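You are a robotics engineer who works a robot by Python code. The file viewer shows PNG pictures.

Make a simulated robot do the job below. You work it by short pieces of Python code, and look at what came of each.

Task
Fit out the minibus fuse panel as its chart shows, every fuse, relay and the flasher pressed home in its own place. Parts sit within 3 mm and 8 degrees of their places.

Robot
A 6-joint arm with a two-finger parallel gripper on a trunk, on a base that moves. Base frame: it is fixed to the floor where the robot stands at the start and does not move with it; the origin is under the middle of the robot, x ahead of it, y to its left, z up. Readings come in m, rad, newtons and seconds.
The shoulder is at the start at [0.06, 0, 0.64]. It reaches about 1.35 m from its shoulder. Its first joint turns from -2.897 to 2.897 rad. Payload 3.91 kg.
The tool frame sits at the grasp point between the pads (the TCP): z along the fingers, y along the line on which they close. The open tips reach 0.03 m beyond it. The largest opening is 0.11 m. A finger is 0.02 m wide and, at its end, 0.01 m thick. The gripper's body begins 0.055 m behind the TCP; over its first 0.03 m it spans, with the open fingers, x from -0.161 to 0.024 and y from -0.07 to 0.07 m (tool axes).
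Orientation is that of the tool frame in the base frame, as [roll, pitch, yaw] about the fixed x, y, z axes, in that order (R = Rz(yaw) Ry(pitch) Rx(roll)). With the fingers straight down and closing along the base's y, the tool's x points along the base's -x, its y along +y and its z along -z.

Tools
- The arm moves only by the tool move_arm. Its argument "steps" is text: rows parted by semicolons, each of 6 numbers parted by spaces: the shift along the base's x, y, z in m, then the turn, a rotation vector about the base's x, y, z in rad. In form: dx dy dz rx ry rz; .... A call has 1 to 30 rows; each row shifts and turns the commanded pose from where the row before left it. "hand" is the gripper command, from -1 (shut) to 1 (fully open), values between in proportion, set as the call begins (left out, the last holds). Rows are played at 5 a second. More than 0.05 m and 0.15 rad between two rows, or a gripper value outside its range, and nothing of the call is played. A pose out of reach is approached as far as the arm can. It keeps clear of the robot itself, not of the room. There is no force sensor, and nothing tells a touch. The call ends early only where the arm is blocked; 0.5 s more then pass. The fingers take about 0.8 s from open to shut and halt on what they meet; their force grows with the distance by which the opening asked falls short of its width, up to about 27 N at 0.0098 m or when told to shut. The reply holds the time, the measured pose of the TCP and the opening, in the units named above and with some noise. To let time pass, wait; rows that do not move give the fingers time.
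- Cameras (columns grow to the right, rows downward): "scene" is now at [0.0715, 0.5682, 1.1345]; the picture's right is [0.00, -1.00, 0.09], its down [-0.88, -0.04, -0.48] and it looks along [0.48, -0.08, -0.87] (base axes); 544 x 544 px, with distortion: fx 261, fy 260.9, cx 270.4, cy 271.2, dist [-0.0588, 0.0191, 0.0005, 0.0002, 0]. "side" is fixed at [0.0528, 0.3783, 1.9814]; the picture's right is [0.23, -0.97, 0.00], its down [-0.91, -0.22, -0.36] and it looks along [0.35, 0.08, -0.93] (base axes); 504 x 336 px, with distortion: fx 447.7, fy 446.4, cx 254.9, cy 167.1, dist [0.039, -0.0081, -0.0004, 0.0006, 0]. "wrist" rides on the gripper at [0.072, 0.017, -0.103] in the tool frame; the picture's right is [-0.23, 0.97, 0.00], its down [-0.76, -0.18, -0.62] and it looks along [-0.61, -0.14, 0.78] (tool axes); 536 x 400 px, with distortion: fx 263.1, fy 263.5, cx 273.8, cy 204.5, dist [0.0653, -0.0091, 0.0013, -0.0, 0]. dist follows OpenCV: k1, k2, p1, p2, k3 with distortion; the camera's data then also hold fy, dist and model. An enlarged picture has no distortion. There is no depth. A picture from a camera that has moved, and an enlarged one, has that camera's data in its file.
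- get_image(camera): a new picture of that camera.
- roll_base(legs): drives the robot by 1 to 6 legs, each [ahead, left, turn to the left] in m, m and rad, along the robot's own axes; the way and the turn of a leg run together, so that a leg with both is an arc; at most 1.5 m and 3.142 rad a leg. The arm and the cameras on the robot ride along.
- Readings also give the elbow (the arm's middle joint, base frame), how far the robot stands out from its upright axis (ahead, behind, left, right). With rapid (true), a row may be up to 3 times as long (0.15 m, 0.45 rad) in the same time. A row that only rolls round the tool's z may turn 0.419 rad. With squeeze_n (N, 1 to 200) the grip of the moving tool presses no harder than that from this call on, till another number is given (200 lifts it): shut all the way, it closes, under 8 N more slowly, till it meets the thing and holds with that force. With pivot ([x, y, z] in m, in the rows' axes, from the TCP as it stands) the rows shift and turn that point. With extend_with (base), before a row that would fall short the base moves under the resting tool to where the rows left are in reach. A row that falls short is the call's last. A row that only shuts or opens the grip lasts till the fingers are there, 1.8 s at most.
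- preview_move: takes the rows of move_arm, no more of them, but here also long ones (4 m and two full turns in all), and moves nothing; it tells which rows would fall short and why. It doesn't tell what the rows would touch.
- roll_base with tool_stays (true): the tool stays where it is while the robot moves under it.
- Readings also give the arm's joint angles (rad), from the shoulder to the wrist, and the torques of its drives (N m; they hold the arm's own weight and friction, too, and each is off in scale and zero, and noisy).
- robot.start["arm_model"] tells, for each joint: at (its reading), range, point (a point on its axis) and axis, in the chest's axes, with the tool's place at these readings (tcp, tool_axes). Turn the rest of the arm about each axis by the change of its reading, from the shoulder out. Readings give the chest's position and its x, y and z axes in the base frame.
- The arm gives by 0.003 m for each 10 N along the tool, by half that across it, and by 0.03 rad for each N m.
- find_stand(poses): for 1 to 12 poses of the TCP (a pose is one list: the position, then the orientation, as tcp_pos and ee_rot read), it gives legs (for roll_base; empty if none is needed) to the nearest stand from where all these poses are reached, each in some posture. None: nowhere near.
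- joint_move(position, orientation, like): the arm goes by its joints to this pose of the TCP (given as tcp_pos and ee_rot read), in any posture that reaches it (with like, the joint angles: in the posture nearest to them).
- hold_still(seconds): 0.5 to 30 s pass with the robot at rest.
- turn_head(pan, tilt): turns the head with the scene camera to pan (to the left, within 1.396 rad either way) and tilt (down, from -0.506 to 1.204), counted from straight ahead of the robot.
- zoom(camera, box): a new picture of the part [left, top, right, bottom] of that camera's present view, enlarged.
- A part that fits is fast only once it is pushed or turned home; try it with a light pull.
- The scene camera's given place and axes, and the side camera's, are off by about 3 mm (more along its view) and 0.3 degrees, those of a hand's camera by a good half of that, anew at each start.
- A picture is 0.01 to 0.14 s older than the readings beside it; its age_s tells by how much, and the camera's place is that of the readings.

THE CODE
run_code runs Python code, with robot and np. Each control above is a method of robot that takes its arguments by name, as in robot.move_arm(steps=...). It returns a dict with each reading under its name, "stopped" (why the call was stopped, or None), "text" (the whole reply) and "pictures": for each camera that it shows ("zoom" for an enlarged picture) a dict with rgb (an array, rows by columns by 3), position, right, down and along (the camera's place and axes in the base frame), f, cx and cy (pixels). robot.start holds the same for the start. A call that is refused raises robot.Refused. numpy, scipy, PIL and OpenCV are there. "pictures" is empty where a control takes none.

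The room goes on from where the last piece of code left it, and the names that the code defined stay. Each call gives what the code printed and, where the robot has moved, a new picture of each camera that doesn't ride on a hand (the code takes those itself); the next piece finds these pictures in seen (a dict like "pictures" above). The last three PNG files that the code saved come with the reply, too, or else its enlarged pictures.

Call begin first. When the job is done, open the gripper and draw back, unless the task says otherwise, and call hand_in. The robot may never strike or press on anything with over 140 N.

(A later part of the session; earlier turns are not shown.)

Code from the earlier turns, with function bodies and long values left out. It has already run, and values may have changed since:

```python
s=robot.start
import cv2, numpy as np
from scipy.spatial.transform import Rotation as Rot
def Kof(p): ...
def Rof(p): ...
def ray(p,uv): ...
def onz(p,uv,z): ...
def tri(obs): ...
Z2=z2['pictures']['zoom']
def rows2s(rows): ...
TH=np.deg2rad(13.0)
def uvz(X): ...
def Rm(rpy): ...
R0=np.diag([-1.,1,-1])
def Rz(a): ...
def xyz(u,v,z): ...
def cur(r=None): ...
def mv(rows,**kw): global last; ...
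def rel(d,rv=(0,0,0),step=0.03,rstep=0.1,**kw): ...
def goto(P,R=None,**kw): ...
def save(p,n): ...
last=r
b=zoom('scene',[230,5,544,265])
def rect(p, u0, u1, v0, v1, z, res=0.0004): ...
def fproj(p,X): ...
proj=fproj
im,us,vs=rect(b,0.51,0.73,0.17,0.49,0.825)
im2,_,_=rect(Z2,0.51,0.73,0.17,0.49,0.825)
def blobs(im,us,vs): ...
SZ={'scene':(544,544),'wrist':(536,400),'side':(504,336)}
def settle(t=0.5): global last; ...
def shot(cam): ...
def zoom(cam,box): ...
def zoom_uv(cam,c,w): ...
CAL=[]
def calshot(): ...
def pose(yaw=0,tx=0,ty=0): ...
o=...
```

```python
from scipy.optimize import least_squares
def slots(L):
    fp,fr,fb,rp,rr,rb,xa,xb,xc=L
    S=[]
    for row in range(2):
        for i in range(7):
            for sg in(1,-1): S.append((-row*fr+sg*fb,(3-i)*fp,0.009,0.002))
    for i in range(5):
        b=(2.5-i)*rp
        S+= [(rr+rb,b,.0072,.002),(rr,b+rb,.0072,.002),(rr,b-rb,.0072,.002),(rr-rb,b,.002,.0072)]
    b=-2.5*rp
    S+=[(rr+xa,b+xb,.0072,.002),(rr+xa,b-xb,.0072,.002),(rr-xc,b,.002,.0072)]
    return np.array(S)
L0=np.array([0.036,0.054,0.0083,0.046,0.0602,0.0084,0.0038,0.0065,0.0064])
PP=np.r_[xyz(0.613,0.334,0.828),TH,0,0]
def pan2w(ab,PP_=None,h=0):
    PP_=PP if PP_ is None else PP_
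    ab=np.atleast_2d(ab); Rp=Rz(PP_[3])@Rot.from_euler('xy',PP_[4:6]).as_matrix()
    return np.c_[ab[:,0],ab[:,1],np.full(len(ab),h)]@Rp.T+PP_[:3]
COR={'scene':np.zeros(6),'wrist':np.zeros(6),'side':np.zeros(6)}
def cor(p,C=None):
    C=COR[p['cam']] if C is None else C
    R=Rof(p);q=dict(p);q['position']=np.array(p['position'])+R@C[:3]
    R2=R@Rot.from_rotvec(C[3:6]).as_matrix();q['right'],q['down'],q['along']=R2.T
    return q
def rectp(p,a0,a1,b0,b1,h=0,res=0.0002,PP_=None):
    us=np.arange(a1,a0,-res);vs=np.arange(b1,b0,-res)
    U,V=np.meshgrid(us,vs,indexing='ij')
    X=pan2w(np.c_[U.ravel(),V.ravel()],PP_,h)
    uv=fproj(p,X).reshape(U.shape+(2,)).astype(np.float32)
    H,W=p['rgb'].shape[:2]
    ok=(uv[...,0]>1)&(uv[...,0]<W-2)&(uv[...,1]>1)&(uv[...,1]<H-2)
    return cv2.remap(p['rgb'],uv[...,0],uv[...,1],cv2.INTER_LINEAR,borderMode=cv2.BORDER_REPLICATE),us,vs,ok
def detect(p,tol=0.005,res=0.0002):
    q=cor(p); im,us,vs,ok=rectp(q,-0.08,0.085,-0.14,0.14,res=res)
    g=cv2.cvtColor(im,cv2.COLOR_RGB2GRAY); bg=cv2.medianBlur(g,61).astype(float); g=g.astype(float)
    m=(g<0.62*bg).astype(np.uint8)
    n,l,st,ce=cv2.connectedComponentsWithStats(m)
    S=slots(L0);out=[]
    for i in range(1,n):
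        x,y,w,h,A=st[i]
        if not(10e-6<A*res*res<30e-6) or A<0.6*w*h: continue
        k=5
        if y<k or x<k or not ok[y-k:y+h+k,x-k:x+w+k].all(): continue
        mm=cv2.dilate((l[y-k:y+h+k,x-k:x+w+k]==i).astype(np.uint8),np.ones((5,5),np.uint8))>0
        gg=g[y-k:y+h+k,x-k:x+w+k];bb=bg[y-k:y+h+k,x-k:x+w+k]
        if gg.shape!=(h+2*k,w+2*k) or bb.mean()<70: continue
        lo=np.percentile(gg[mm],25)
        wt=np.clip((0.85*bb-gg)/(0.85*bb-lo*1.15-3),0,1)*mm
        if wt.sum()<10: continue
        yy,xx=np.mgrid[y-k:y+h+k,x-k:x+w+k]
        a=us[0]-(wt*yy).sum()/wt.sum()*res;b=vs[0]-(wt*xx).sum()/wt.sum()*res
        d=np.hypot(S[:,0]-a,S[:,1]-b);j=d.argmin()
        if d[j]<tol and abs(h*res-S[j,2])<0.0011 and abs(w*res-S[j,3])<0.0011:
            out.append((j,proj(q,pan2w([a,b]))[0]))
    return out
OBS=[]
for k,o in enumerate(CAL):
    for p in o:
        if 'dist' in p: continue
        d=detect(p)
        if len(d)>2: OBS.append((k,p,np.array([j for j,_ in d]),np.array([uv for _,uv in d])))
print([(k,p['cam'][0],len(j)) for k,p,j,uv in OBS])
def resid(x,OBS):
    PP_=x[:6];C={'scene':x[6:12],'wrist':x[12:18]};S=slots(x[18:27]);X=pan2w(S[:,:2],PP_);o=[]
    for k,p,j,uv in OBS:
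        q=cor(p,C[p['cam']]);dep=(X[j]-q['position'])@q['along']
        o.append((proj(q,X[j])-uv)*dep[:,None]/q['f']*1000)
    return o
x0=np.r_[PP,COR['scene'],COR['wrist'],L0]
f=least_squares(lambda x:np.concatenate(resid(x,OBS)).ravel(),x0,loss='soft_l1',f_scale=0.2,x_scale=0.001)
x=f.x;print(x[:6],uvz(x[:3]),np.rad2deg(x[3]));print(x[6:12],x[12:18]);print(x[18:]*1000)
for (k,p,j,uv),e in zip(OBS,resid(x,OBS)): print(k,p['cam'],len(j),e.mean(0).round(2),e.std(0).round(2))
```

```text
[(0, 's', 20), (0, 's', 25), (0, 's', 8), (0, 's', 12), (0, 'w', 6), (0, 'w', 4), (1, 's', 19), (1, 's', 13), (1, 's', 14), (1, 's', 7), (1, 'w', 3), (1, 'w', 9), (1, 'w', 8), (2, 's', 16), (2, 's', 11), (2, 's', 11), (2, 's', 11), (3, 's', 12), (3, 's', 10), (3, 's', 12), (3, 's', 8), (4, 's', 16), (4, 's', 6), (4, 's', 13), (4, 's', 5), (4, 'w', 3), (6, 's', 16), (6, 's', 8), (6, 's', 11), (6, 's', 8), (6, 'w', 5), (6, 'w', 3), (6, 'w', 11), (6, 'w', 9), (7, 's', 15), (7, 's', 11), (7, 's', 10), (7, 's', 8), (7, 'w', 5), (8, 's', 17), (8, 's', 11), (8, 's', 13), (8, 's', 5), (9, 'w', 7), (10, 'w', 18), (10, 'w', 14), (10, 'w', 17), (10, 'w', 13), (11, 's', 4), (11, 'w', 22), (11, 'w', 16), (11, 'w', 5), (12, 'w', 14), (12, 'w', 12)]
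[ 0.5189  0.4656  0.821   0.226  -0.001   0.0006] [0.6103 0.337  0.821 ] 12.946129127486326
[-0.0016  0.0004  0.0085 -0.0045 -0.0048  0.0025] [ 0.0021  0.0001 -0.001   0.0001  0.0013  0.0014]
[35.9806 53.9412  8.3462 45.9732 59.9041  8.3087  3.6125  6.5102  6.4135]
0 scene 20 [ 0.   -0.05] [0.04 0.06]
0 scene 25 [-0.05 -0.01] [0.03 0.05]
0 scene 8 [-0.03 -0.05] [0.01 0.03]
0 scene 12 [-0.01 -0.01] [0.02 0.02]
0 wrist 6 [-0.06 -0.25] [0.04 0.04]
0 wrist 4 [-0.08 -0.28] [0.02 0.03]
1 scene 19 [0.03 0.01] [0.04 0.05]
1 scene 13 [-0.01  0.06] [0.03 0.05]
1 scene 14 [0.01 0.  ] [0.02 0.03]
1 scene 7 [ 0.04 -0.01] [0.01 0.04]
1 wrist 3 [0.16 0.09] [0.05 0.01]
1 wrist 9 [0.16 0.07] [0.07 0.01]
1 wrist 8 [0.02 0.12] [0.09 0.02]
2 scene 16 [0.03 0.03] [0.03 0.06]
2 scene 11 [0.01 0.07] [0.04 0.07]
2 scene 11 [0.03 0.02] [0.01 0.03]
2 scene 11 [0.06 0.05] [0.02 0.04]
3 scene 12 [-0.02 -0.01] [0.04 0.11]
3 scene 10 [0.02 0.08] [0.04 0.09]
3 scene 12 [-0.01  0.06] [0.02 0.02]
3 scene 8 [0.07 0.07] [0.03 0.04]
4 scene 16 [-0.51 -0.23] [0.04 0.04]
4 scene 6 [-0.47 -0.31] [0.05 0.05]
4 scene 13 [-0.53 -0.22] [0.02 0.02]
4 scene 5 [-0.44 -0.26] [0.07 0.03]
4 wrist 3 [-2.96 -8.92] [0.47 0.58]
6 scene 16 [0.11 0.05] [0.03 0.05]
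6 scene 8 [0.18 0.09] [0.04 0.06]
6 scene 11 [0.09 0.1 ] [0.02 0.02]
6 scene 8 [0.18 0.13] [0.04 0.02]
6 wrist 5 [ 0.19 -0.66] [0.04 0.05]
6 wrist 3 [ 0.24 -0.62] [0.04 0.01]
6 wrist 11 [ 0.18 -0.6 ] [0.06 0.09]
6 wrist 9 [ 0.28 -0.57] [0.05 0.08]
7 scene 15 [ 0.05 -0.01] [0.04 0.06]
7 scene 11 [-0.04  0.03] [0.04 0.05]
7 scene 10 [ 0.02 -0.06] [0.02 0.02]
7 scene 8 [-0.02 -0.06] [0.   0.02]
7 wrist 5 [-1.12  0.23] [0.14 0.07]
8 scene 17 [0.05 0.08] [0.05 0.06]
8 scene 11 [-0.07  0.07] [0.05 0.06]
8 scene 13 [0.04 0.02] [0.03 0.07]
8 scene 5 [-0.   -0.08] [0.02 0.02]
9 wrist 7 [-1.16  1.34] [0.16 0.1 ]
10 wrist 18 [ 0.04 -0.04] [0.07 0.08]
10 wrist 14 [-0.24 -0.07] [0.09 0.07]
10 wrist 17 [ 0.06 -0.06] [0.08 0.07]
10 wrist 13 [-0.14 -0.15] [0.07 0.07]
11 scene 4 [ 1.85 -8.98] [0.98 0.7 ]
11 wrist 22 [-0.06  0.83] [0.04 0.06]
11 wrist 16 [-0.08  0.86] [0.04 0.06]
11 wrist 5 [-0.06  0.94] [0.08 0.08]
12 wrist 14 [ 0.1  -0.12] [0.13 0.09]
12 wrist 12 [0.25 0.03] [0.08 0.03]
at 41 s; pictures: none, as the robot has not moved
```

```python
for it in range(2):
    PP=x[:6].copy();COR['scene']=x[6:12].copy();COR['wrist']=x[12:18].copy();L0=x[18:27].copy()
    OBS=[]
    for k,o in enumerate(CAL):
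        for p in o:
            if 'dist' in p: continue
            d=detect(p,tol=0.003)
            if len(d)>2: OBS.append((k,p,np.array([j for j,_ in d]),np.array([uv for _,uv in d])))
    f=least_squares(lambda x:np.concatenate(resid(x,OBS)).ravel(),x,loss='soft_l1',f_scale=0.5,x_scale=0.001)
    x=f.x;print(x[:6],uvz(x[:3]),np.rad2deg(x[3]));print(x[6:12],x[12:18]);print(x[18:]*1000)
PP=x[:6].copy();COR['scene']=x[6:12].copy();COR['wrist']=x[12:18].copy();L0=x[18:27].copy()
E=resid(x,OBS)
for k in range(len(CAL)):
    for c in('scene','wrist'):
        e=[e for (kk,p,j,uv),e in zip(OBS,E) if kk==k and p['cam']==c]
        if e: e=np.concatenate(e);print(k,c,len(e),e.mean(0).round(2),e.std(0).round(2))
```

```text
[0.5187 0.466  0.8197 0.226  0.0021 0.0022] [0.6102 0.3373 0.8197] 12.950539701593927
[-0.0019  0.0005  0.0088 -0.0038 -0.0064  0.0017] [ 0.0004  0.0026 -0.0007  0.0095  0.0065  0.0049]
[36.1433 54.262   8.3855 46.194  60.1631  8.373   3.5575  6.5183  6.438 ]
[0.5187 0.466  0.8197 0.226  0.0021 0.0023] [0.6102 0.3373 0.8197] 12.948732923179973
[-0.0019  0.0005  0.0088 -0.0037 -0.0064  0.0017] [ 0.0004  0.0026 -0.0007  0.0095  0.0065  0.0049]
[36.1436 54.2639  8.3866 46.1943 60.1613  8.3734  3.5607  6.5183  6.4342]
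0 scene 65 [-0.07  0.  ] [0.07 0.08]
0 wrist 125 [ 0.06 -0.04] [0.13 0.11]
1 scene 52 [ 0.16 -0.13] [0.06 0.09]
1 wrist 92 [0.27 0.17] [0.13 0.15]
2 scene 49 [-0.05 -0.29] [0.07 0.1 ]
2 wrist 61 [-1.44  0.44] [0.28 0.2 ]
3 scene 42 [ 0.06 -0.19] [0.13 0.09]
3 wrist 60 [0.5  0.67] [0.14 0.24]
4 scene 40 [-0.21 -0.1 ] [0.05 0.09]
4 wrist 85 [-0.75 -0.25] [0.14 0.23]
5 scene 46 [-0.36  0.16] [0.12 0.1 ]
5 wrist 63 [-0.99  0.49] [0.14 0.23]
6 scene 42 [ 0.29 -0.14] [0.06 0.1 ]
6 wrist 64 [ 0.58 -1.2 ] [0.13 0.08]
7 scene 44 [-0.06 -0.23] [0.06 0.07]
7 wrist 69 [-0.35 -0.62] [0.2  0.15]
8 scene 46 [ 0.05 -0.01] [0.08 0.07]
8 wrist 77 [ 0.07 -0.69] [0.28 0.11]
9 scene 51 [ 0.26 -0.06] [0.13 0.13]
9 wrist 62 [-0.01  0.94] [0.33 0.21]
10 scene 38 [0.15 0.21] [0.13 0.2 ]
10 wrist 69 [ 0.5  -0.19] [0.11 0.37]
11 scene 62 [0.01 0.37] [0.15 0.22]
11 wrist 46 [0.01 1.04] [0.16 0.2 ]
12 scene 63 [-0.19  0.4 ] [0.19 0.22]
12 wrist 45 [ 0.2  -0.14] [0.19 0.25]
at 41 s; pictures: none, as the robot has not moved
```

```python
def pnp(obs,S=None):
    S=slots(L0) if S is None else S
    X=pan2w(S[:,:2])
    def f(C):
        o=[]
        for p,j,uv in obs:
            q=cor(p,C);dep=(X[j]-q['position'])@q['along'];o.append((proj(q,X[j])-uv)*dep[:,None]/q['f']*1000)
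        return np.concatenate(o).ravel()
    r=least_squares(f,np.zeros(6),loss='soft_l1',f_scale=0.2,x_scale=0.001)
    return r.x,r.fun.std()
L0=np.array([0.036,0.054,0.00835,0.046,0.0599,0.00833,0.00355,0.0065,0.0064])
for k in range(len(CAL)):
    out={}
    for c in('scene','wrist'):
        ob=[(p,j,uv) for kk,p,j,uv in OBS if kk==k and p['cam']==c]
        C,e=pnp(ob);p=ob[0][0];q=cor(p,C);out[c]=q
        print(k,c,(C*1000).round(1),round(e,3),'given in tool',((p['position']-p['tcp'])@p['R']*1000).round(1),(Rot.from_matrix(p['R'].T@Rof(p)).as_rotvec()*1000).round(1))
    a,b=out['scene'],out['wrist']
    print('    rel',((b['position']-a['position'])@Rof(a)*1000).round(1),(Rot.from_matrix(Rof(a).T@Rof(b)).as_rotvec()*1000).round(1))
```

```text
0 scene [-1.3 -0.5  9.  -7.1 -7.5  1.5] 0.04 given in tool [-71.4  -0.3 -37.6] [ -330.1   331.5 -1544.5]
0 wrist [1.7 1.3 0.7 7.2 2.5 3.2] 0.045 given in tool [  71.    16.4 -103. ] [-477.8 -603.7 1722.7]
    rel [-16.5 155.8 -10.2] [  -42.3  1520.5 -2491.2]
1 scene [-1.3 -0.2  9.5 -5.9 -7.5  1.4] 0.043 given in tool [-71.1  -0.5 -37.9] [ -328.6   331.  -1544.9]
1 wrist [ 2.4  1.6 -0.1  7.   1.7  2.2] 0.06 given in tool [  71.2   15.6 -102. ] [-478.5 -603.3 1722.9]
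    rel [-16.5 155.2 -10.6] [  -42.7  1517.5 -2492.9]
2 scene [-1.6 -0.3  9.5 -6.7 -7.2  1.3] 0.048 given in tool [-71.   -0.3 -37.6] [ -330.5   331.1 -1545.7]
2 wrist [-0.4  1.2  1.1  5.5  3.4  1.3] 0.046 given in tool [  71.8   18.6 -102.8] [-478.  -602.6 1724.2]
    rel [-16.5 156.   -9.9] [  -42.5  1520.9 -2490.5]
3 scene [-1.6 -0.2  9.5 -6.7 -7.7  1.3] 0.058 given in tool [-71.7   0.1 -37.9] [ -331.8   330.8 -1545.9]
3 wrist [ 2.   2.2 -0.2  5.6  2.3  2.1] 0.085 given in tool [  71.8   16.6 -101.7] [-479.2 -600.7 1723.4]
    rel [-16.5 156.1  -9.9] [  -42.7  1521.5 -2490.6]
4 scene [-2.2 -0.5  9.4 -7.6 -5.3  2.3] 0.038 given in tool [-70.4   0.5 -37.4] [ -329.5   332.2 -1545.3]
4 wrist [1.6 0.2 0.4 3.1 0.  0.3] 0.046 given in tool [  72.3   18.3 -102.7] [-477.  -600.9 1722.9]
    rel [-16.7 156.7  -9.5] [  -42.4  1522.6 -2490.2]
5 scene [-3.  -0.   9.5 -6.5 -2.8  3.3] 0.058 given in tool [-71.3  -0.  -37.6] [ -329.9   332.  -1545.4]
5 wrist [ 1.8  1.2  0.3  3.1 -0.8 -1.2] 0.046 given in tool [  73.4   18.2 -102. ] [-479.2 -602.  1723.5]
    rel [-16.2 157.3  -9. ] [  -40.1  1523.2 -2489.3]
6 scene [-1.1 -0.2  9.3 -6.5 -7.7  1.8] 0.039 given in tool [-70.9  -0.7 -37. ] [ -328.8   332.5 -1544.3]
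6 wrist [ 1.8 -0.2  0.5  5.5  2.9  2.9] 0.04 given in tool [  70.8   15.3 -102.8] [-475.5 -603.9 1723.6]
    rel [-16.2 155.8 -10.1] [  -42.4  1519.4 -2491.3]
7 scene [-1.7 -0.3  9.6 -6.3 -7.4  1.1] 0.038 given in tool [-70.9   0.  -36.9] [ -329.5   332.3 -1545.3]
7 wrist [1.6 0.4 1.  6.3 1.9 1.8] 0.052 given in tool [  71.5   17.2 -102.5] [-478.6 -602.9 1722.1]
    rel [-16.7 155.9 -10.1] [  -42.5  1520.6 -2491.4]
8 scene [-1.4  0.1  9.8 -6.  -7.8  1.8] 0.045 given in tool [-71.5  -0.1 -36.4] [ -329.2   330.5 -1545.7]
8 wrist [2.  0.  0.9 5.8 1.  2.5] 0.052 given in tool [  71.3   16.4 -101.9] [-479.2 -601.8 1722.7]
    rel [-16.6 155.8 -10. ] [  -43.2  1518.6 -2492.2]
9 scene [-1.1  0.4  9.7 -4.3 -8.2  0.8] 0.105 given in tool [-71.2   1.4 -37.3] [ -329.5   331.1 -1544.9]
9 wrist [0.6 1.5 1.1 4.6 5.  2.6] 0.059 given in tool [  72.7   18.1 -102.3] [-478.7 -603.7 1724.4]
    rel [-15.6 155.8 -10.2] [  -40.6  1520.1 -2491.1]
10 scene [-1.3  1.   9.9 -2.3 -7.8  1.2] 0.052 given in tool [-71.7   0.1 -38.4] [ -330.2   332.  -1544.5]
10 wrist [ 1.4 -0.6 -0.4 -1.2  5.   1.8] 0.046 given in tool [  71.4   15.4 -103.1] [-477.2 -601.9 1725.6]
    rel [-15.2 156.4  -9.6] [  -40.8  1523.4 -2489.5]
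11 scene [-1.9  1.6  9.9 -0.5 -5.8  2.1] 0.062 given in tool [-71.4  -0.2 -36.8] [ -327.8   330.7 -1547. ]
11 wrist [ 1.9 -0.  -0.  -2.5  1.4  1.7] 0.055 given in tool [  73.7   15.3 -100.9] [-479.9 -603.  1720.8]
    rel [-15.3 156.7  -9.4] [  -43.1  1522.4 -2490.2]
12 scene [-2.7  1.4  9.9 -1.2 -3.2  3.3] 0.067 given in tool [-71.3   0.1 -37.4] [ -329.6   331.2 -1546.2]
12 wrist [ 2.7  0.3 -0.7  1.7 -0.5  0.3] 0.113 given in tool [  73.4   16.  -101.3] [-479.6 -603.7 1721.7]
    rel [-15.4 156.7  -9.6] [  -42.7  1519.3 -2491.6]
at 41 s; pictures: none, as the robot has not moved
```

```python
def mount_of(p): return np.r_[(p['position']-p['tcp'])@p['R'],Rot.from_matrix(p['R'].T@Rof(p)).as_rotvec()]
MT={c:np.mean([mount_of(cor(p)) for k,p,j,uv in OBS if p['cam']==c],0) for c in('scene','wrist')}
def cam_at(p,tcp=None,R=None,M=None):
    tcp=p['tcp'] if tcp is None else tcp;R=p['R'] if R is None else R;M=MT[p['cam']] if M is None else M
    q=dict(p);q['position']=tcp+R@M[:3];R2=R@Rot.from_rotvec(M[3:]).as_matrix();q['right'],q['down'],q['along']=R2.T
    return q
def perturb(tcp,R,d): return tcp+d[:3],Rot.from_rotvec(d[3:6]).as_matrix()@R
def resid2(x):
    PP_=x[:6];M={'scene':x[6:12],'wrist':x[12:18]};L=x[18:27];S=slots(L);X=pan2w(S[:,:2],PP_);D=x[27:].reshape(-1,6);o=[]
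    for k,p,j,uv in OBS:
        t,R=perturb(p['tcp'],p['R'],D[k]);q=cam_at(p,t,R,M[p['cam']]);dep=(X[j]-q['position'])@q['along']
        o.append(((proj(q,X[j])-uv)*dep[:,None]/q['f']*1000/0.1).ravel())
    o.append((D/np.array([.0007]*3+[.002]*3)).ravel());o.append([(L[0]-0.036)/1e-5])
    return np.concatenate(o)
x2=np.r_[PP,MT['scene'],MT['wrist'],L0,np.zeros(6*len(CAL))]
f=least_squares(resid2,x2,loss='soft_l1',f_scale=2,x_scale=0.001,max_nfev=30)
x2=f.x;print(f.fun.std(),x2[:6],uvz(x2[:3]),np.rad2deg(x2[3]));print(x2[6:12],x2[12:18]);print(x2[18:27]*1000);print((x2[27:].reshape(-1,6)*1000).round(1))
PP=x2[:6].copy();MT={'scene':x2[6:12].copy(),'wrist':x2[12:18].copy()};L0=x2[18:27].copy()
```

```text
1.935355076032291 [ 0.5182  0.4657  0.8221  0.2263  0.0006 -0.001 ] [0.6097 0.3372 0.8221] 12.964230119382085
[-0.0668  0.0017 -0.0308 -0.3378  0.3312 -1.5408] [ 0.0716  0.0177 -0.1045 -0.4806 -0.5979  1.7246]
[35.9786 53.977   8.3487 45.9425 59.9011  8.3119  3.5429  6.5076  6.4343]
[[ 0.4 -0.3  0.4 -0.4  0.4 -0.6]
 [ 0.3 -0.6  0.5 -0.3 -0.3  0.1]
 [-0.2 -0.3  0.4  0.8 -0.1  1.1]
 [ 0.4  0.4  0.8  1.1  1.2  1.4]
 [-0.3  1.1 -0.3 -1.3  0.7  1. ]
 [ 0.3  0.1 -0.3  0.2  0.2  1.1]
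 [-0.1 -0.8 -0.3 -1.3  0.6 -0.3]
 [-0.2 -0.2 -0.4 -1.   0.1  1. ]
 [ 0.7  0.1 -1.   0.4 -0.7  0.6]
 [-1.1  0.4  0.2  1.7 -0.1 -0.3]
 [-0.2  0.   1.1  0.7 -1.9 -2.3]
 [ 0.2  0.2 -0.8  0.4  2.  -1. ]
 [-0.3  0.  -0.4 -1.9 -3.6 -2.1]]
at 41 s; pictures: none, as the robot has not moved
```

```python
TH=PP[3]
goto(xyz(0.60,0.38,0.97),pose(1.6)); goto(xyz(0.60,0.42,0.97),pose(0))
goto(xyz(0.56,0.68,0.97),pose(0),hand=-0.6)
settle(1.0);print(last['text'])
a=shot('scene');w=shot('wrist');save(w,'w.png')
FT=[a,w]
za=zoom_uv('scene',(272,400),250);save(za,'a.png')
zw=zoom_uv('wrist',(274,190),200);save(zw,'b.png')
```

```text
t: 51.6
tcp_pos: [0.3931, 0.7891, 0.97]
ee_rot: [3.138, 0.005, -2.917]
opening: 0.0226
joint angles: [-1.173, 0.454, 0.0, 1.152, -0.003, 1.527, 0.948]
joint torques: [-2.78, -53.79, -3.38, -25.19, 0.32, -0.15, -0.23]
elbow: [0.1759, 0.2769, 1.1524]
robot x, y, heading: [-0.0, 0.0021, 0.004]
stands out: [0.511, 0.305, 0.849, 0.305]
chest position: [0.0608, 0.0026, 0.64]
chest axes: [[1.0, 0.0, -0.0026], [0.0, 1.0, -0.0039], [0.0026, 0.0039, 1.0]]
head pan, tilt: [-0.002, 0.421]
at 52 s; pictures: scene, side, w.png, a.png, b.png
```

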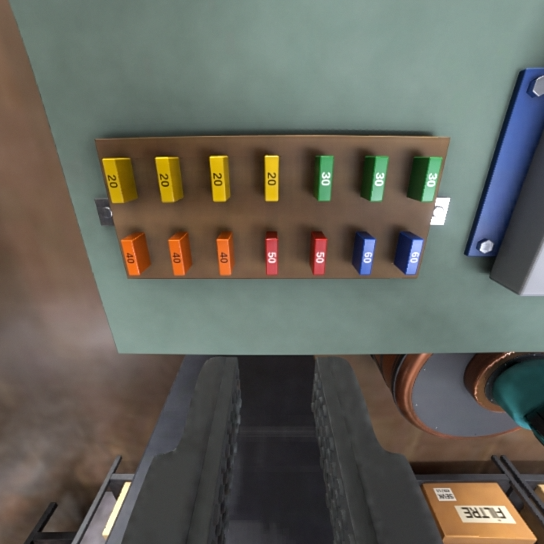

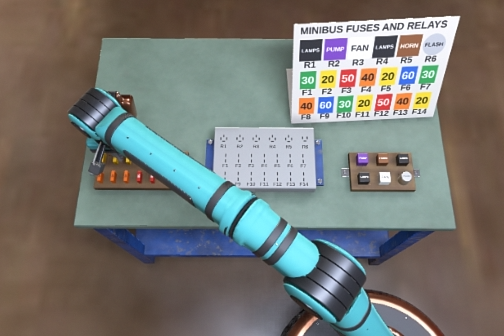

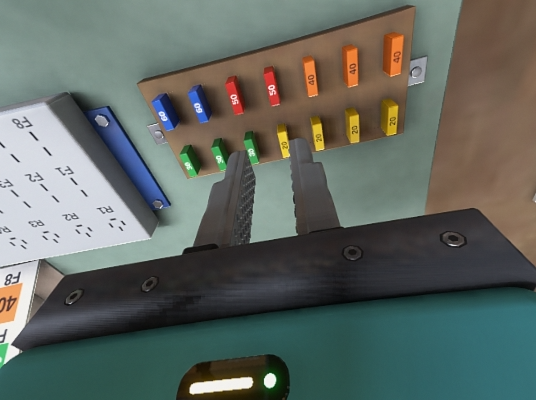

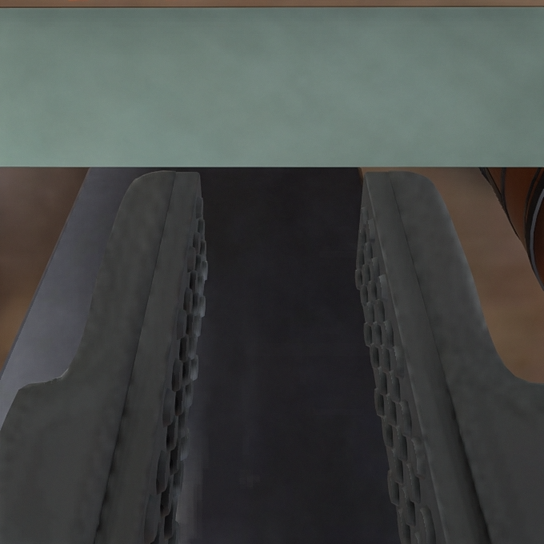

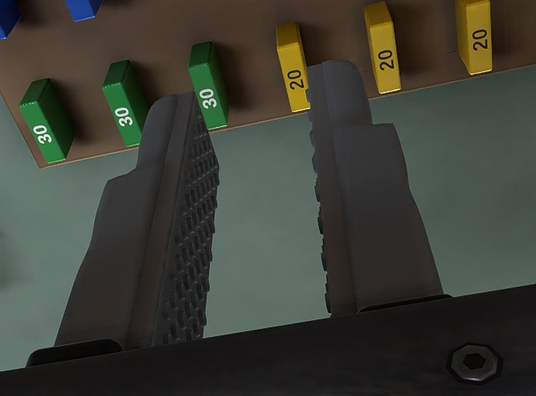

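```python
def tool_cam(p): return cam_at(p,np.zeros(3),np.eye(3))
def onplane(p,uv,n,d):
    v=ray(p,uv);o=np.array(p['position']);n=np.array(n,float);return o+v*(d-o@n)/(v@n)
q=tool_cam(za)
for uv in[(200,172),(363,172),(145,174),(420,174),(65,378),(515,378),(118,215)]: print('scene',uv,onplane(q,uv,[1,0,0],-0.01)*1000)
q=tool_cam(zw)
for uv in[(193,92),(307,66),(160,97),(345,60),(137,170),(373,124),(107,181),(394,123)]: print('wrist',uv,onplane(q,uv,[1,0,0],0.01)*1000)
a1=zoom_uv('scene',(345,254),91);save(a1,'a.png')
a2=zoom_uv('wrist',(217,100),90);save(a2,'b.png')
```

```text
scene (200, 172) [-10.      12.1938  30.6272]
scene (363, 172) [-10.     -11.6214  30.5833]
scene (145, 174) [-10.      20.1651  30.2347]
scene (420, 174) [-10.     -19.8258  30.1624]
scene (65, 378) [-10.      22.1754   2.2143]
scene (515, 378) [-10.     -22.1782   2.2369]
scene (118, 215) [-10.      22.164   22.6533]
wrist (193, 92) [ 10.     -11.8691  27.7063]
wrist (307, 66) [10.     12.2592 28.2867]
wrist (160, 97) [ 10.     -19.1822  28.7311]
wrist (345, 60) [10.     19.9795 27.2614]
wrist (137, 170) [ 10.     -20.1341   1.0563]
wrist (373, 124) [10.     22.3199  0.4064]
wrist (107, 181) [ 10.     -25.5273  -0.6296]
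wrist (394, 123) [10.     25.7437 -0.6474]
at 52 s; pictures: a.png, b.png
```

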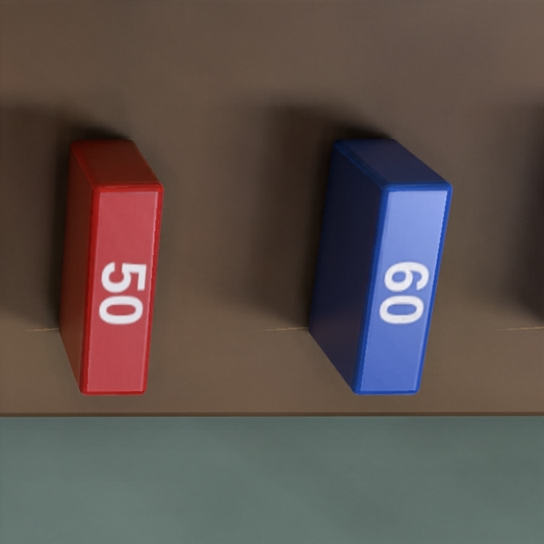

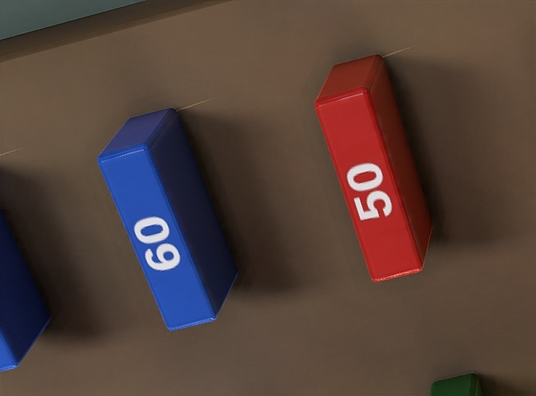

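```python
def w2p(X):
    Rp=Rz(PP[3])@Rot.from_euler('xy',PP[4:6]).as_matrix(); return (np.array(X)-PP[:3])@Rp
PP[4:6]=0
A1=cam_at(a1);A2=cam_at(a2)
for n,ua,ub in [('b far-left top',(384,185),(215,320)),('b far-right top',(452,184),(168,331)),('b near-right top',(416,394),(97,158)),('b near-left top',(355,393),(148,145)),('b near-left bot',(308,328),(176,108)),('b far-left bot',(335,140),(238,272)),('b text',(404,293),(157,243)),('r text',(122,293),(369,192)),('r far-left top',(93,186),(423,271)),('r near-right top',(145,394),(314,103)),('r near-left bot',(59,328),(380,54))]:
    X,e=tri([(A1,ua),(A2,ub)]);print(n,w2p(X)*1000,e)
```

```text
b far-left top [-39.0045 277.6445  -3.3953] [1.26, 0.88]
b far-right top [-38.9789 269.1702  -3.621 ] [1.1, 0.76]
b near-right top [-67.6466 269.4516  -3.3871] [0.66, 0.52]
b near-left top [-67.5491 277.6755  -3.5899] [1.28, 1.03]
b near-left bot [-67.3632 277.6229 -25.5876] [0.12, 0.1]
b far-left bot [-39.2333 277.5945 -25.0376] [0.86, 0.63]
b text [-53.2336 273.3367  -3.0309] [0.13, 0.1]
r text [-53.0317 309.3092  -2.8408] [0.52, 0.42]
r far-left top [-38.9071 313.8516  -3.1566] [0.64, 0.48]
r near-right top [-67.5095 305.1939  -3.3432] [0.24, 0.2]
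r near-left bot [-67.4078 313.4961 -25.9635] [1.06, 0.93]
at 52 s; pictures: none, as the robot has not moved
```

```python
from scipy.spatial import ConvexHull
from scipy.ndimage import map_coordinates
def p2w(X): return np.array(X)@Rz(PP[3]).T+PP[:3]
def boxpts(dims,rad=0.0006):
    # origin at top centre, z up; rounded by sampling
    lx,ly,lz=dims;P=[]
    for sx in(-1,1):
        for sy in(-1,1):
            for sz in(0,-1):
                c=np.array([sx*(lx/2-rad),sy*(ly/2-rad),-rad if sz==0 else -lz+rad]);sg=np.array([sx,sy,1 if sz==0 else -1])
                for d in([1,0,0],[0,1,0],[0,0,1],[.707,.707,0],[.707,0,.707],[0,.707,.707]): P.append(c+rad*sg*np.array(d))
    return np.array(P)
FD=(0.0290,0.0089,0.0220)
def hullpoly(q,X):
    uv=proj(q,X);h=ConvexHull(uv);return uv[h.vertices]
def draw(q,Xs,col=(255,0,255),im=None):
    im=q['rgb'].copy() if im is None else im
    for X in Xs: cv2.polylines(im,[(hullpoly(q,X)*16).astype(np.int32)],True,col,1,cv2.LINE_AA,4)
    return im
def cmask(rgb,col):
    h=cv2.cvtColor(cv2.GaussianBlur(rgb,(3,3),0.7),cv2.COLOR_RGB2HSV).astype(int);H,S,V=h[...,0],h[...,1],h[...,2]
    if col=='y': m=(H>=19)&(H<=34)&(S>150)
    if col=='o': m=(H>=6)&(H<=18)&(S>160)
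    if col=='r': m=((H<=5)|(H>=170))&(S>125)
    if col=='g': m=(H>=55)&(H<=85)&(S>110)
    if col=='b': m=(H>=100)&(H<=125)&(S>90)
    return (m&(V>22)).astype(np.uint8)
TRAYC=['yyyyggg','ooorrbb']
FP={(r_,i):np.array([-0.0531+(0.05 if r_==0 else 0),0.2734+(5-i)*0.036,-0.003]) for r_ in(0,1) for i in range(7)}
B=boxpts(FD)
z1=cam_at(zoom('scene',[85,110,285,310]));z2=cam_at(zoom('scene',[255,110,455,310]))
save(draw(z1,[p2w(B+v) for v in FP.values()]),'a.png');save(draw(z2,[p2w(B+v) for v in FP.values()]),'b.png')
```

```text
at 52 s; pictures: a.png, b.png
```

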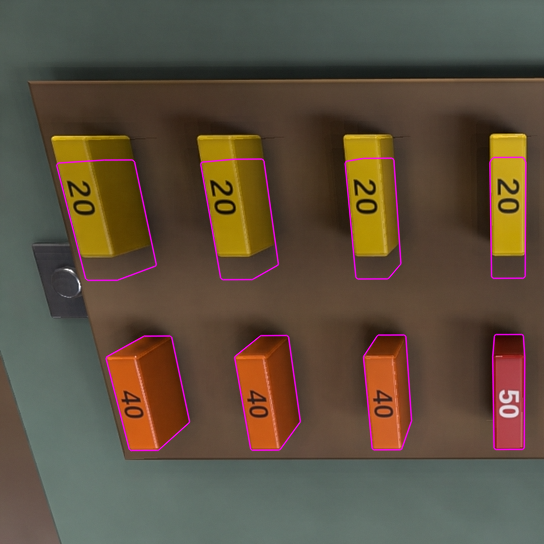

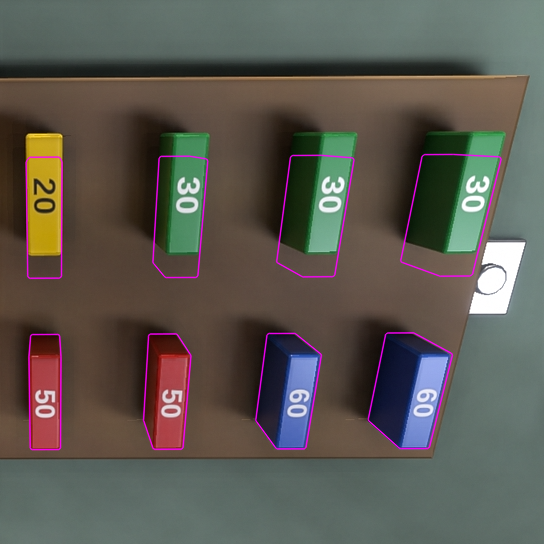

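```python
for i in range(7): FP[(0,i)][0]=0.0029
def fingers(op):
    o=[]
    for sg in(-1,1):
        y0=op/2
        o.append(np.array([[x,0.0003+sg*y,z] for x in(-.0102,.0102) for y in(y0,y0+.0112) for z in(-.06,.0305)]))
        o.append(np.array([[x,0.0003+sg*y,z] for x in(-.0102,.0102) for y in(y0,y0+.016) for z in(-.06,.002)]))
    return o
def soft(rgb,col):
    m=cmask(rgb,col); m=cv2.morphologyEx(m,cv2.MORPH_CLOSE,np.ones((3,3),np.uint8))
    return cv2.GaussianBlur(m.astype(np.float32),(0,0),1.0)
def place(X,th): return X@Rot.from_rotvec(th[3:6]).as_matrix().T+th[:3]
FL=np.diag([-1.,1,-1])  # part frame (z up) -> tool frame
def fitsil(pics,X,th0,col,op,prior,wins=(0.003,0.002,0.001,0.0006),maps=None,occl=True):
    # all in the tool frame; X given in tool axes
    th=np.array(th0,float);qs=[tool_cam(p) for p in pics];maps=[soft(p['rgb'],col) for p in pics] if maps is None else maps
    occ=[]
    for q in qs:
        m=np.zeros(q['rgb'].shape[:2],np.uint8)
        if occl:
            for F in fingers(op): cv2.fillPoly(m,[hullpoly(q,F).astype(np.int32)],1)
            m=cv2.dilate(m,np.ones((9,9),np.uint8))
        occ.append(m)
    for w in wins:
        D=[]
        for q,mp,oc in zip(qs,maps,occ):
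            Y=place(X,th);uv=proj(q,Y);h=ConvexHull(uv).vertices;H,W=mp.shape
            sc=q['f']/((Y.mean(0)-q['position'])@q['along'])
            for i0,i1 in zip(h,np.roll(h,-1)):
                d=uv[i1]-uv[i0];ln=np.linalg.norm(d)
                if ln<6: continue
                n=np.array([d[1],-d[0]])/ln;k=max(1,int(ln/5))
                for t in(np.arange(k)+.5)/k:
                    P3=X[i0]*(1-t)+X[i1]*t;c=proj(q,place(P3[None],th))[0]
                    ss=np.arange(-w*sc,w*sc,0.5);pts=c+ss[:,None]*n
                    if pts.min()<1 or pts[:,0].max()>W-2 or pts[:,1].max()>H-2: continue
                    v=map_coordinates(mp,pts[:,::-1].T,order=1)
                    cr=np.where((v[:-1]>=.5)&(v[1:]<.5))[0]
                    if len(cr)==0: continue
                    j=cr[-1];e=c+(ss[j]+0.5*(v[j]-.5)/(v[j]-v[j+1]))*n
                    if oc[int(e[1]),int(e[0])] or oc[int(c[1]),int(c[0])]: continue
                    D.append((q,P3,n,e,sc))
        G=[(q,np.array([d[1] for d in D if d[0] is q]),np.array([d[2] for d in D if d[0] is q]),np.array([d[3] for d in D if d[0] is q]),np.array([d[4] for d in D if d[0] is q])) for q in qs if any(d[0] is q for d in D)]
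        def f(t): return np.concatenate([((proj(q,place(P,t))-e)*n).sum(1)/sc/0.0003 for q,P,n,e,sc in G]+[(t-th0)/np.array(prior)])
        r=least_squares(f,th,loss='soft_l1',x_scale=0.001);th=r.x
    return th,[len(g[1]) for g in G],float(np.sqrt(np.mean(r.fun[:-6]**2))*0.3)
def tzoom(cam,Pt,w):
    base=dict(s['pictures'][cam]);base['cam']=cam
    return zoom_uv(cam,proj(tool_cam(base),Pt)[0],w)
def show(pics,Xs,name):
    ims=[draw(tool_cam(p),Xs) for p in pics];H=max(i.shape[0] for i in ims)
    save(np.hstack([np.pad(i,((0,H-i.shape[0]),(0,0),(0,0))) for i in ims]),name)
def hand_for(op): return op/0.055-1
RT=pose(0)
def servo(P,R=None,tol=0.0004,n=3):
    for i in range(n):
        goto(P,R);settle()
        if np.linalg.norm(cur()[0]-P)<tol: break
key=(1,6);Ptop=p2w(FP[key])
goto(Ptop+[0,0,0.08],RT,hand=hand_for(0.024));goto(Ptop+[0,0,0.040],RT);settle()
t,R=cur();th0=np.r_[(Ptop-t)@R,0,0,0];print(th0)
pics=[tzoom('scene',th0[:3]+[0,0,.01],200),tzoom('wrist',th0[:3]+[0,0,.01],110)]
BT=B@FL
th,n,e=fitsil(pics,BT,th0,'b',last['opening'],[.01,.01,.01,.02,.02,.1]);print(th*1000,n,e)
show(pics,[place(BT,th)]+fingers(last['opening']),'a.png')
```

```text
[ 0.0001 -0.0009  0.0416  0.      0.      0.    ]
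[-0.2398 -1.1046 42.7533 72.4563 37.8454  0.5838] [116] 0.19637692381066493
at 55 s; pictures: scene, side, a.png
```

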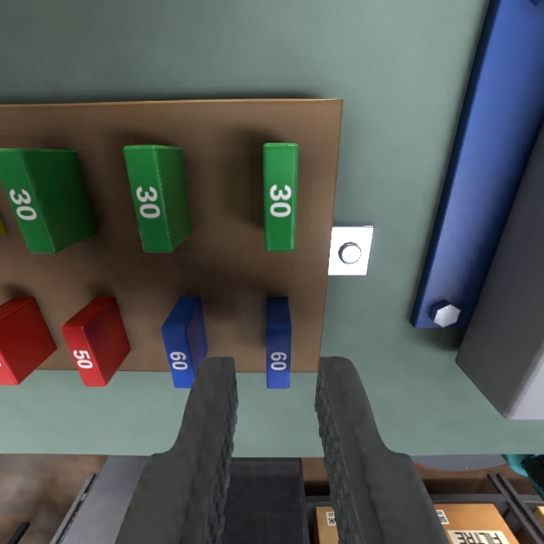

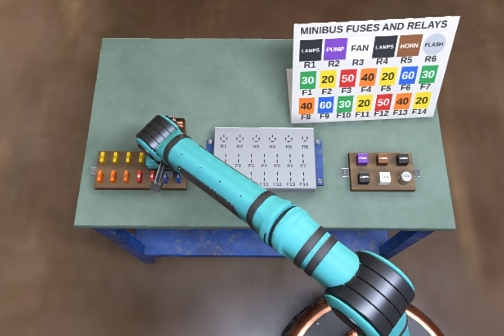

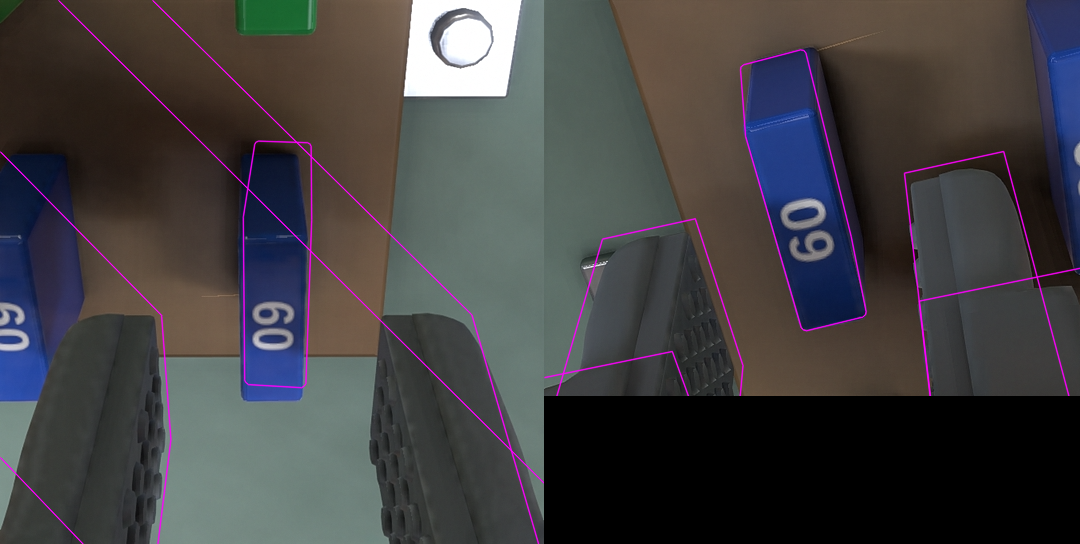

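```python
def fingers(op):
    o=[]
    for sg in(-1,1):
        y0=op/2
        o.append(np.array([[x,0.0003+sg*y,z] for x in(-.0102,.0102) for y in(y0,y0+.0112) for z in(-.02,.0305)]))
        o.append(np.array([[x,0.0003+sg*y,z] for x in(-.0102,.0102) for y in(y0,y0+.016) for z in(-.02,.002)]))
    return o
CD={'b':(-1,-.3,1.3),'r':(1,-.8,-.2),'o':(1,0,-1),'y':(.3,.7,-1),'g':(-.7,1,-.3),'p':(0,-1,1),'n':(1,-.3,-.7)}
def soft(rgb,col):
    f=cv2.GaussianBlur(rgb.astype(np.float32),(0,0),1.0)
    if col=='k': return -np.log(f.sum(2)+30)*0.25
    if col=='w': return np.log(f.sum(2)+30)*0.25
    c=(f+3)/(f.sum(2,keepdims=True)+9);d=np.array(CD[col],np.float32);d/=np.linalg.norm(d)
    return c@d
def fitsil(pics,X,th0,col,op,prior,wins=(0.003,0.0015,0.0008,0.0006),occl=True,skip=None):
    th=np.array(th0,float);qs=[tool_cam(p) for p in pics];maps=[soft(p['rgb'],col) for p in pics]
    occ=[]
    for q in qs:
        m=np.zeros(q['rgb'].shape[:2],np.uint8)
        if occl:
            for F in fingers(op): cv2.fillPoly(m,[hullpoly(q,F).astype(np.int32)],1)
            m=cv2.dilate(m,np.ones((9,9),np.uint8))
        occ.append(m)
    for w in wins:
        G=[]
        for q,mp,oc in zip(qs,maps,occ):
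            D=[]
            Y=place(X,th);uv=proj(q,Y);h=ConvexHull(uv).vertices;H,W=mp.shape
            sc=q['f']/((Y.mean(0)-q['position'])@q['along'])
            for i0,i1 in zip(h,np.roll(h,-1)):
                d=uv[i1]-uv[i0];ln=np.linalg.norm(d)
                if ln<6: continue
                n=np.array([d[1],-d[0]])/ln;k=max(1,int(ln/5))
                for t in(np.arange(k)+.5)/k:
                    P3=X[i0]*(1-t)+X[i1]*t;c=proj(q,place(P3[None],th))[0]
                    if skip is not None and skip(P3): continue
                    ss=np.arange(-w*sc-2,w*sc+2,0.5);pts=c+ss[:,None]*n
                    if pts.min()<1 or pts[:,0].max()>W-2 or pts[:,1].max()>H-2: continue
                    v=map_coordinates(mp,pts[:,::-1].T,order=1)
                    g=v[:-6]-v[6:];sg=ss[3:-3]
                    pk=np.where((g[1:-1]>=g[:-2])&(g[1:-1]>g[2:])&(g[1:-1]>max(0.02,0.4*g.max())))[0]+1
                    if len(pk)==0: continue
                    j=pk[-1];e=c+(sg[j]+0.25*(g[j-1]-g[j+1])/(g[j-1]-2*g[j]+g[j+1]))*n
                    if oc[int(e[1]),int(e[0])] or oc[int(c[1]),int(c[0])]: continue
                    D.append((P3,n,e))
            if D: G.append((q,*[np.array(z) for z in zip(*D)],sc))
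        def f(t): return np.concatenate([((proj(q,place(P,t))-e)*n).sum(1)/sc/0.0002 for q,P,n,e,sc in G]+[(t-th0)/np.array(prior)])
        r=least_squares(f,th,loss='soft_l1',x_scale=0.001);th=r.x
    return th,[len(g[1]) for g in G],round(float(np.sqrt(np.mean(r.fun[:-6]**2))*0.2),2)
th,n,e=fitsil(pics,BT,th0,'b',last['opening'],[.01,.01,.01,.02,.02,.1]);print(th*1000,n,e)
show(pics,[place(BT,th)]+fingers(last['opening']),'a.png')
```

```text
[  1.4932  -0.6805  40.7002   3.2974 -20.243   -7.3934] [113, 125] 0.13
at 55 s; pictures: a.png
```

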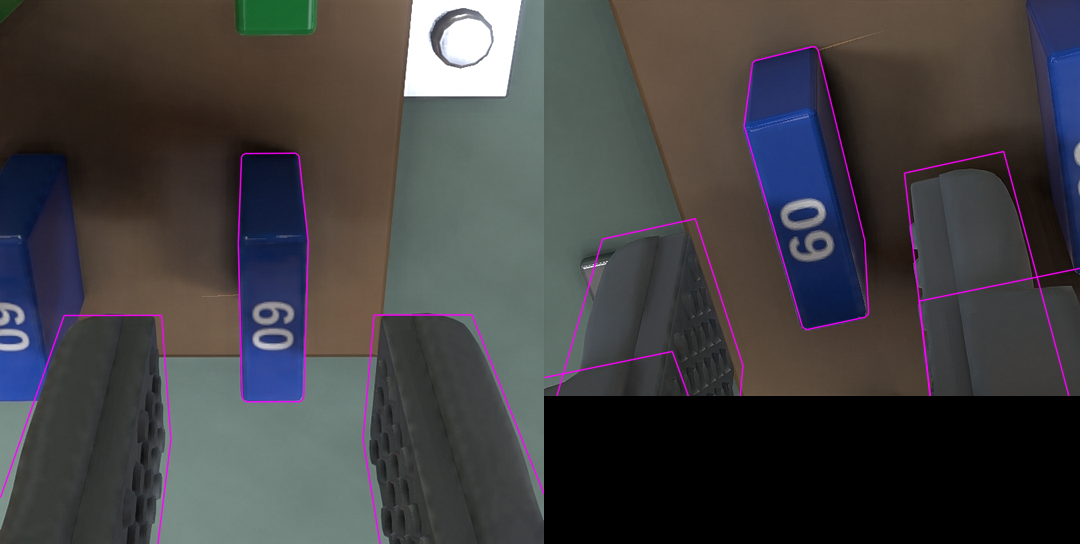

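```python
def down(d,step=0.01,**kw): return rel([0,0,-d],step=step,**kw)
t,R=cur()
d=R@(th[:3]-[0,0.0003,0.015]);d=d*1.0
rel([d[0],d[1],0]);rel([0,0,d[2]],step=0.01);settle()
th0=np.r_[0,0.0003,0.015,0,0,0]
def hpics(z=0.03): return [tzoom('scene',[0,0,z],220),tzoom('wrist',[0,0,z],120)]
pics=hpics()
th,n,e=fitsil(pics,BT,th0,'b',last['opening'],[.01,.01,.01,.02,.02,.1]);print(th*1000,n,e,w2p(cur()[0]))
show(pics,[place(BT,th)],'a.png')
```

```text
[  0.437    0.3015  14.36     2.9218 -24.3299  -9.2101] [139, 131] 0.18 [-0.0542  0.2364  0.0111]
at 57 s; pictures: scene, side, a.png
```

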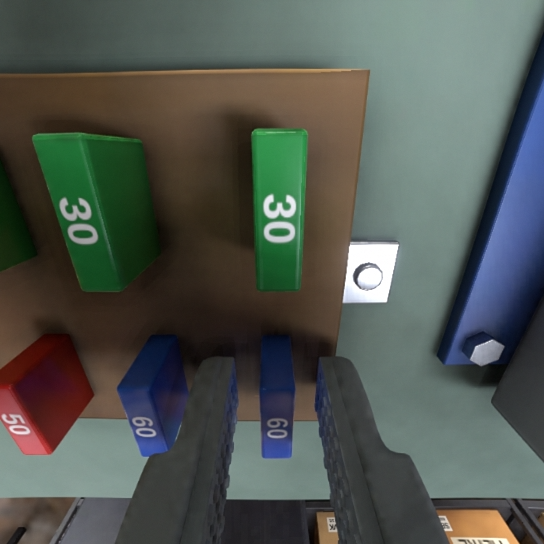

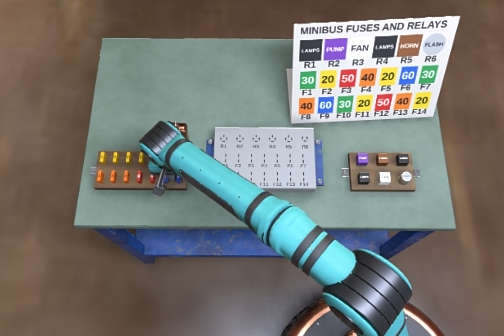

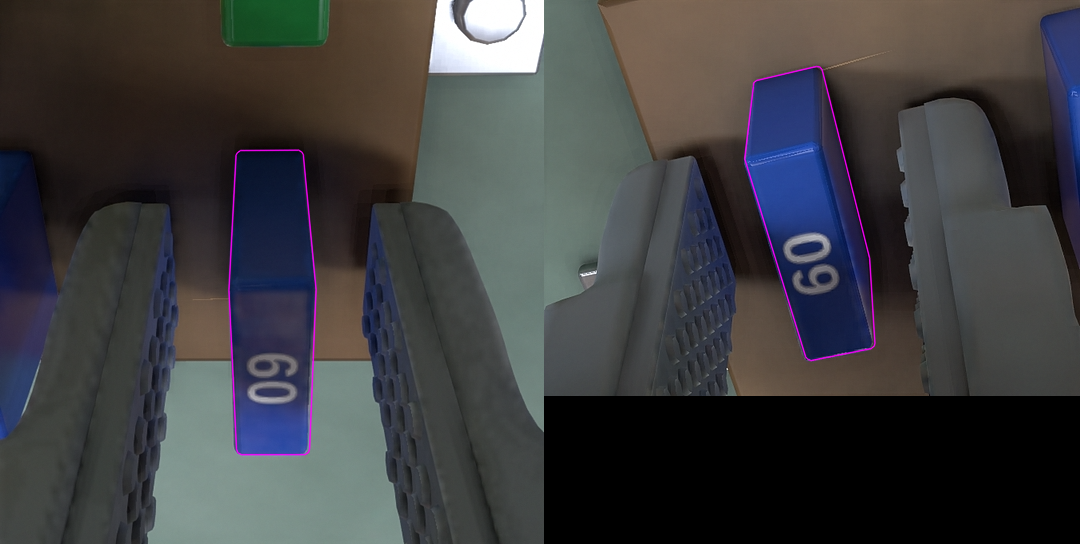

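```python
TRAYPICS=[(pics,last['opening'],th.copy())]
r=mv([[0]*6]*3,hand=-1);settle();print(r['opening'],last['opening'],last['joint torques'])
for i in range(2):
    r=rel([0,0,0.008],step=0.004);print(w2p(cur()[0]),r['opening'],r['joint torques'])
rel([0,0,0.034],step=0.015);settle();print(w2p(cur()[0]),last['opening'],last['joint torques'])
pics=hpics(0.035)
th,n,e=fitsil(pics,BT,th,'b',last['opening'],[.01,.01,.01,.05,.05,.1]);print(th*1000,n,e,w2p(cur()[0]))
show(pics,[place(BT,th)],'a.png')
```

```text
0.008 0.008 [-2.66, -45.99, -3.59, -24.38, 0.42, -0.13, -0.23]
[-0.0536  0.2369  0.0199] 0.008 [-3.46, -46.08, -3.71, -25.06, 0.44, 0.05, -0.23]
[-0.0532  0.2367  0.027 ] 0.008 [-2.45, -45.75, -3.82, -24.77, 0.35, -0.01, -0.27]
[-0.0548  0.237   0.0613] 0.008 [-3.46, -45.4, -4.05, -24.85, 0.29, -0.04, -0.19]
[  0.7004   0.1423  14.4691   0.7804 -39.3494 -12.5289] [42, 33] 0.08 [-0.0548  0.237   0.0613]
at 62 s; pictures: scene, side, a.png
```

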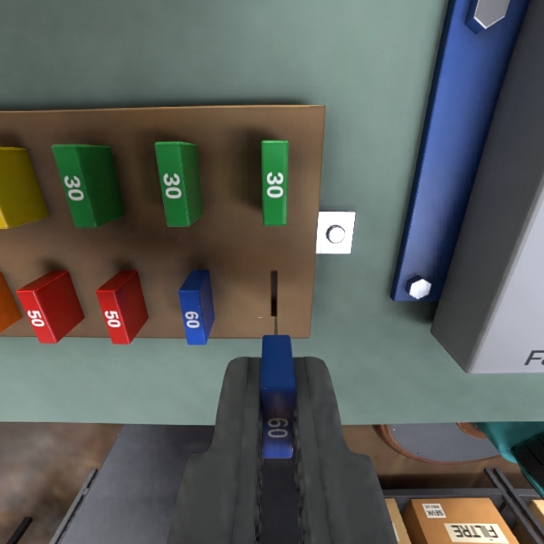

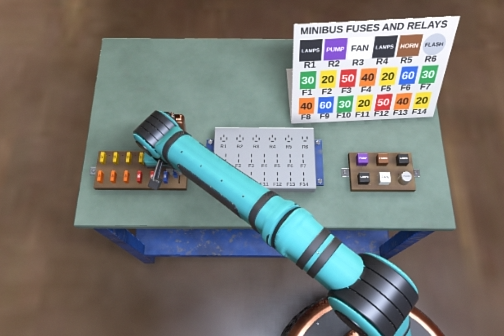

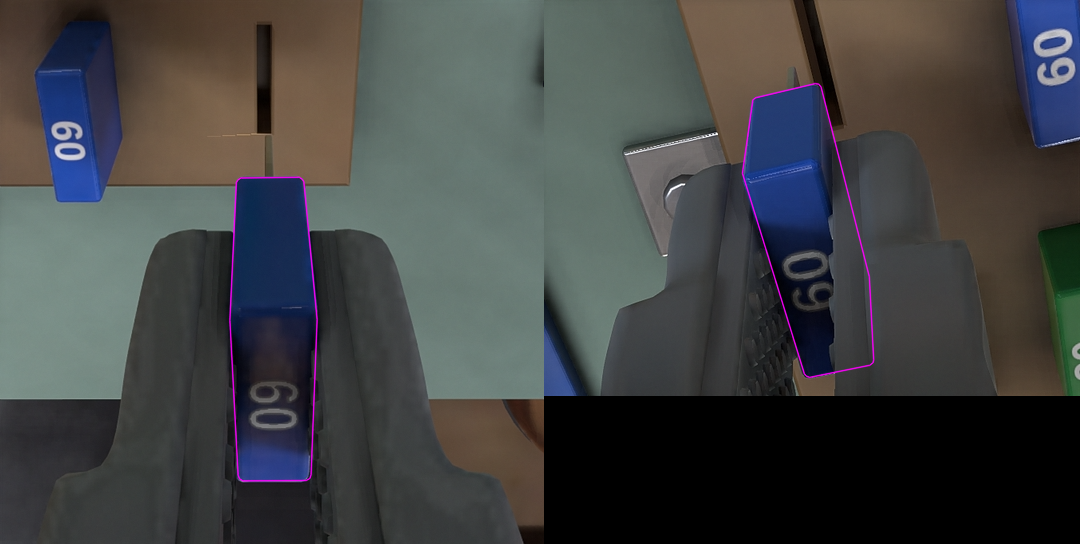

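```python
HP=pics
pk,op,thh=TRAYPICS[0]
R=pk[0]['R'];print('tool tilt',Rot.from_matrix(R.T@RT).as_rotvec()*1000)
t2,R2=a1['tcp'],a1['R'];th2=np.r_[(p2w(FP[(1,5)])-t2)@R2,Rot.from_matrix(R2.T@RT).as_rotvec()]
print(th2*1000)
for lx in(0.0286,0.029,0.0294):
    for lz in(0.021,0.0216,0.0222,0.023):
        X=boxpts((lx,0.0089,lz))@FL
        o=fitsil(pk,X,thh,'b',op,[.01,.01,.01,.1,.1,.1],wins=(.001,.0008));o2=fitsil([a1,a2],X,th2,'b',op,[.01,.01,.01,.1,.1,.1],wins=(.002,.001,.0008),occl=False)
        o3=fitsil(HP,X,th,'b',.008,[.01,.01,.01,.1,.1,.1],wins=(.001,.0008))
        print(lx,lz,(o[0]*1000).round(1),o[2],(o2[0][3:]*1000).round(1),o2[2],(o3[0]*1000).round(1),o3[2])
```

```text
tool tilt [-1.591   1.0026  3.3234]
[  4.3797 -70.4045 150.5939   3.5885   5.003   -1.6669]
0.0286 0.021 [-0.4  0.3 14.8  0.3 41.5 -7.9] 0.23 [-17.4  -1.6  -5. ] 0.16 [ -1.1  -0.1  15.3 -17.9  96.6  -9.4] 0.11
0.0286 0.0216 [-0.2  0.3 14.6  2.1 21.6 -9.2] 0.2 [-5.7  0.6 -4.5] 0.13 [ -0.3  -0.1  14.9 -11.9  33.4 -12.3] 0.07
0.0286 0.0222 [  0.3   0.3  14.3   3.3 -11.9 -10.4] 0.19 [ 5.2  3.9 -3.6] 0.1 [  0.5   0.1  14.5  -2.9 -21.7 -14.5] 0.07
0.0286 0.023 [  1.    0.3  14.    5.4 -58.9 -11.2] 0.18 [18.9  8.9 -2.1] 0.09 [  1.4   0.3  14.1  10.9 -82.5 -15.4] 0.09
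0.029 0.021 [-0.2  0.3 14.8  0.3 26.9 -7.5] 0.21 [-17.4  -0.4  -5.3] 0.12 [ -0.5  -0.1  15.1 -13.9  48.8  -9.8] 0.07
0.029 0.0216 [ 0.2  0.3 14.5  2.  -4.  -8.6] 0.19 [-5.2  2.1 -4.4] 0.1 [  0.2   0.   14.7  -7.4  -7.  -11.7] 0.07
0.029 0.0222 [  0.7   0.3  14.3   3.4 -39.5  -9.2] 0.19 [ 5.6  3.7 -4.2] 0.1 [  0.9   0.2  14.4   2.9 -55.3 -13.1] 0.08
0.029 0.023 [  1.4   0.3  13.9   5.8 -87.4 -10.2] 0.2 [19.3  4.6 -4. ] 0.12 [   1.8    0.4   14.    19.  -110.1  -13.9] 0.1
0.0294 0.021 [ 0.   0.3 14.7  0.2  7.2 -6.7] 0.2 [-17.5  -0.6  -5.5] 0.15 [-0.   0.  14.9 -9.6  8.8 -9.3] 0.08
0.0294 0.0216 [  0.5   0.3  14.5   2.  -28.7  -7.6] 0.19 [-5.4 -0.8 -5.6] 0.16 [  0.7   0.1  14.6  -1.1 -40.7 -10.9] 0.09
0.0294 0.0222 [  1.    0.3  14.2   3.9 -64.2  -8.4] 0.2 [ 5.6 -1.6 -5.8] 0.18 [  1.3   0.3  14.3   9.2 -82.7 -11.9] 0.1
0.0294 0.023 [   1.7    0.3   13.9    6.3 -112.5   -9.8] 0.21 [18.9 -1.8 -5.2] 0.22 [   2.1    0.5   13.9   23.3 -134.3  -12.6] 0.11
at 62 s; pictures: none, as the robot has not moved
```

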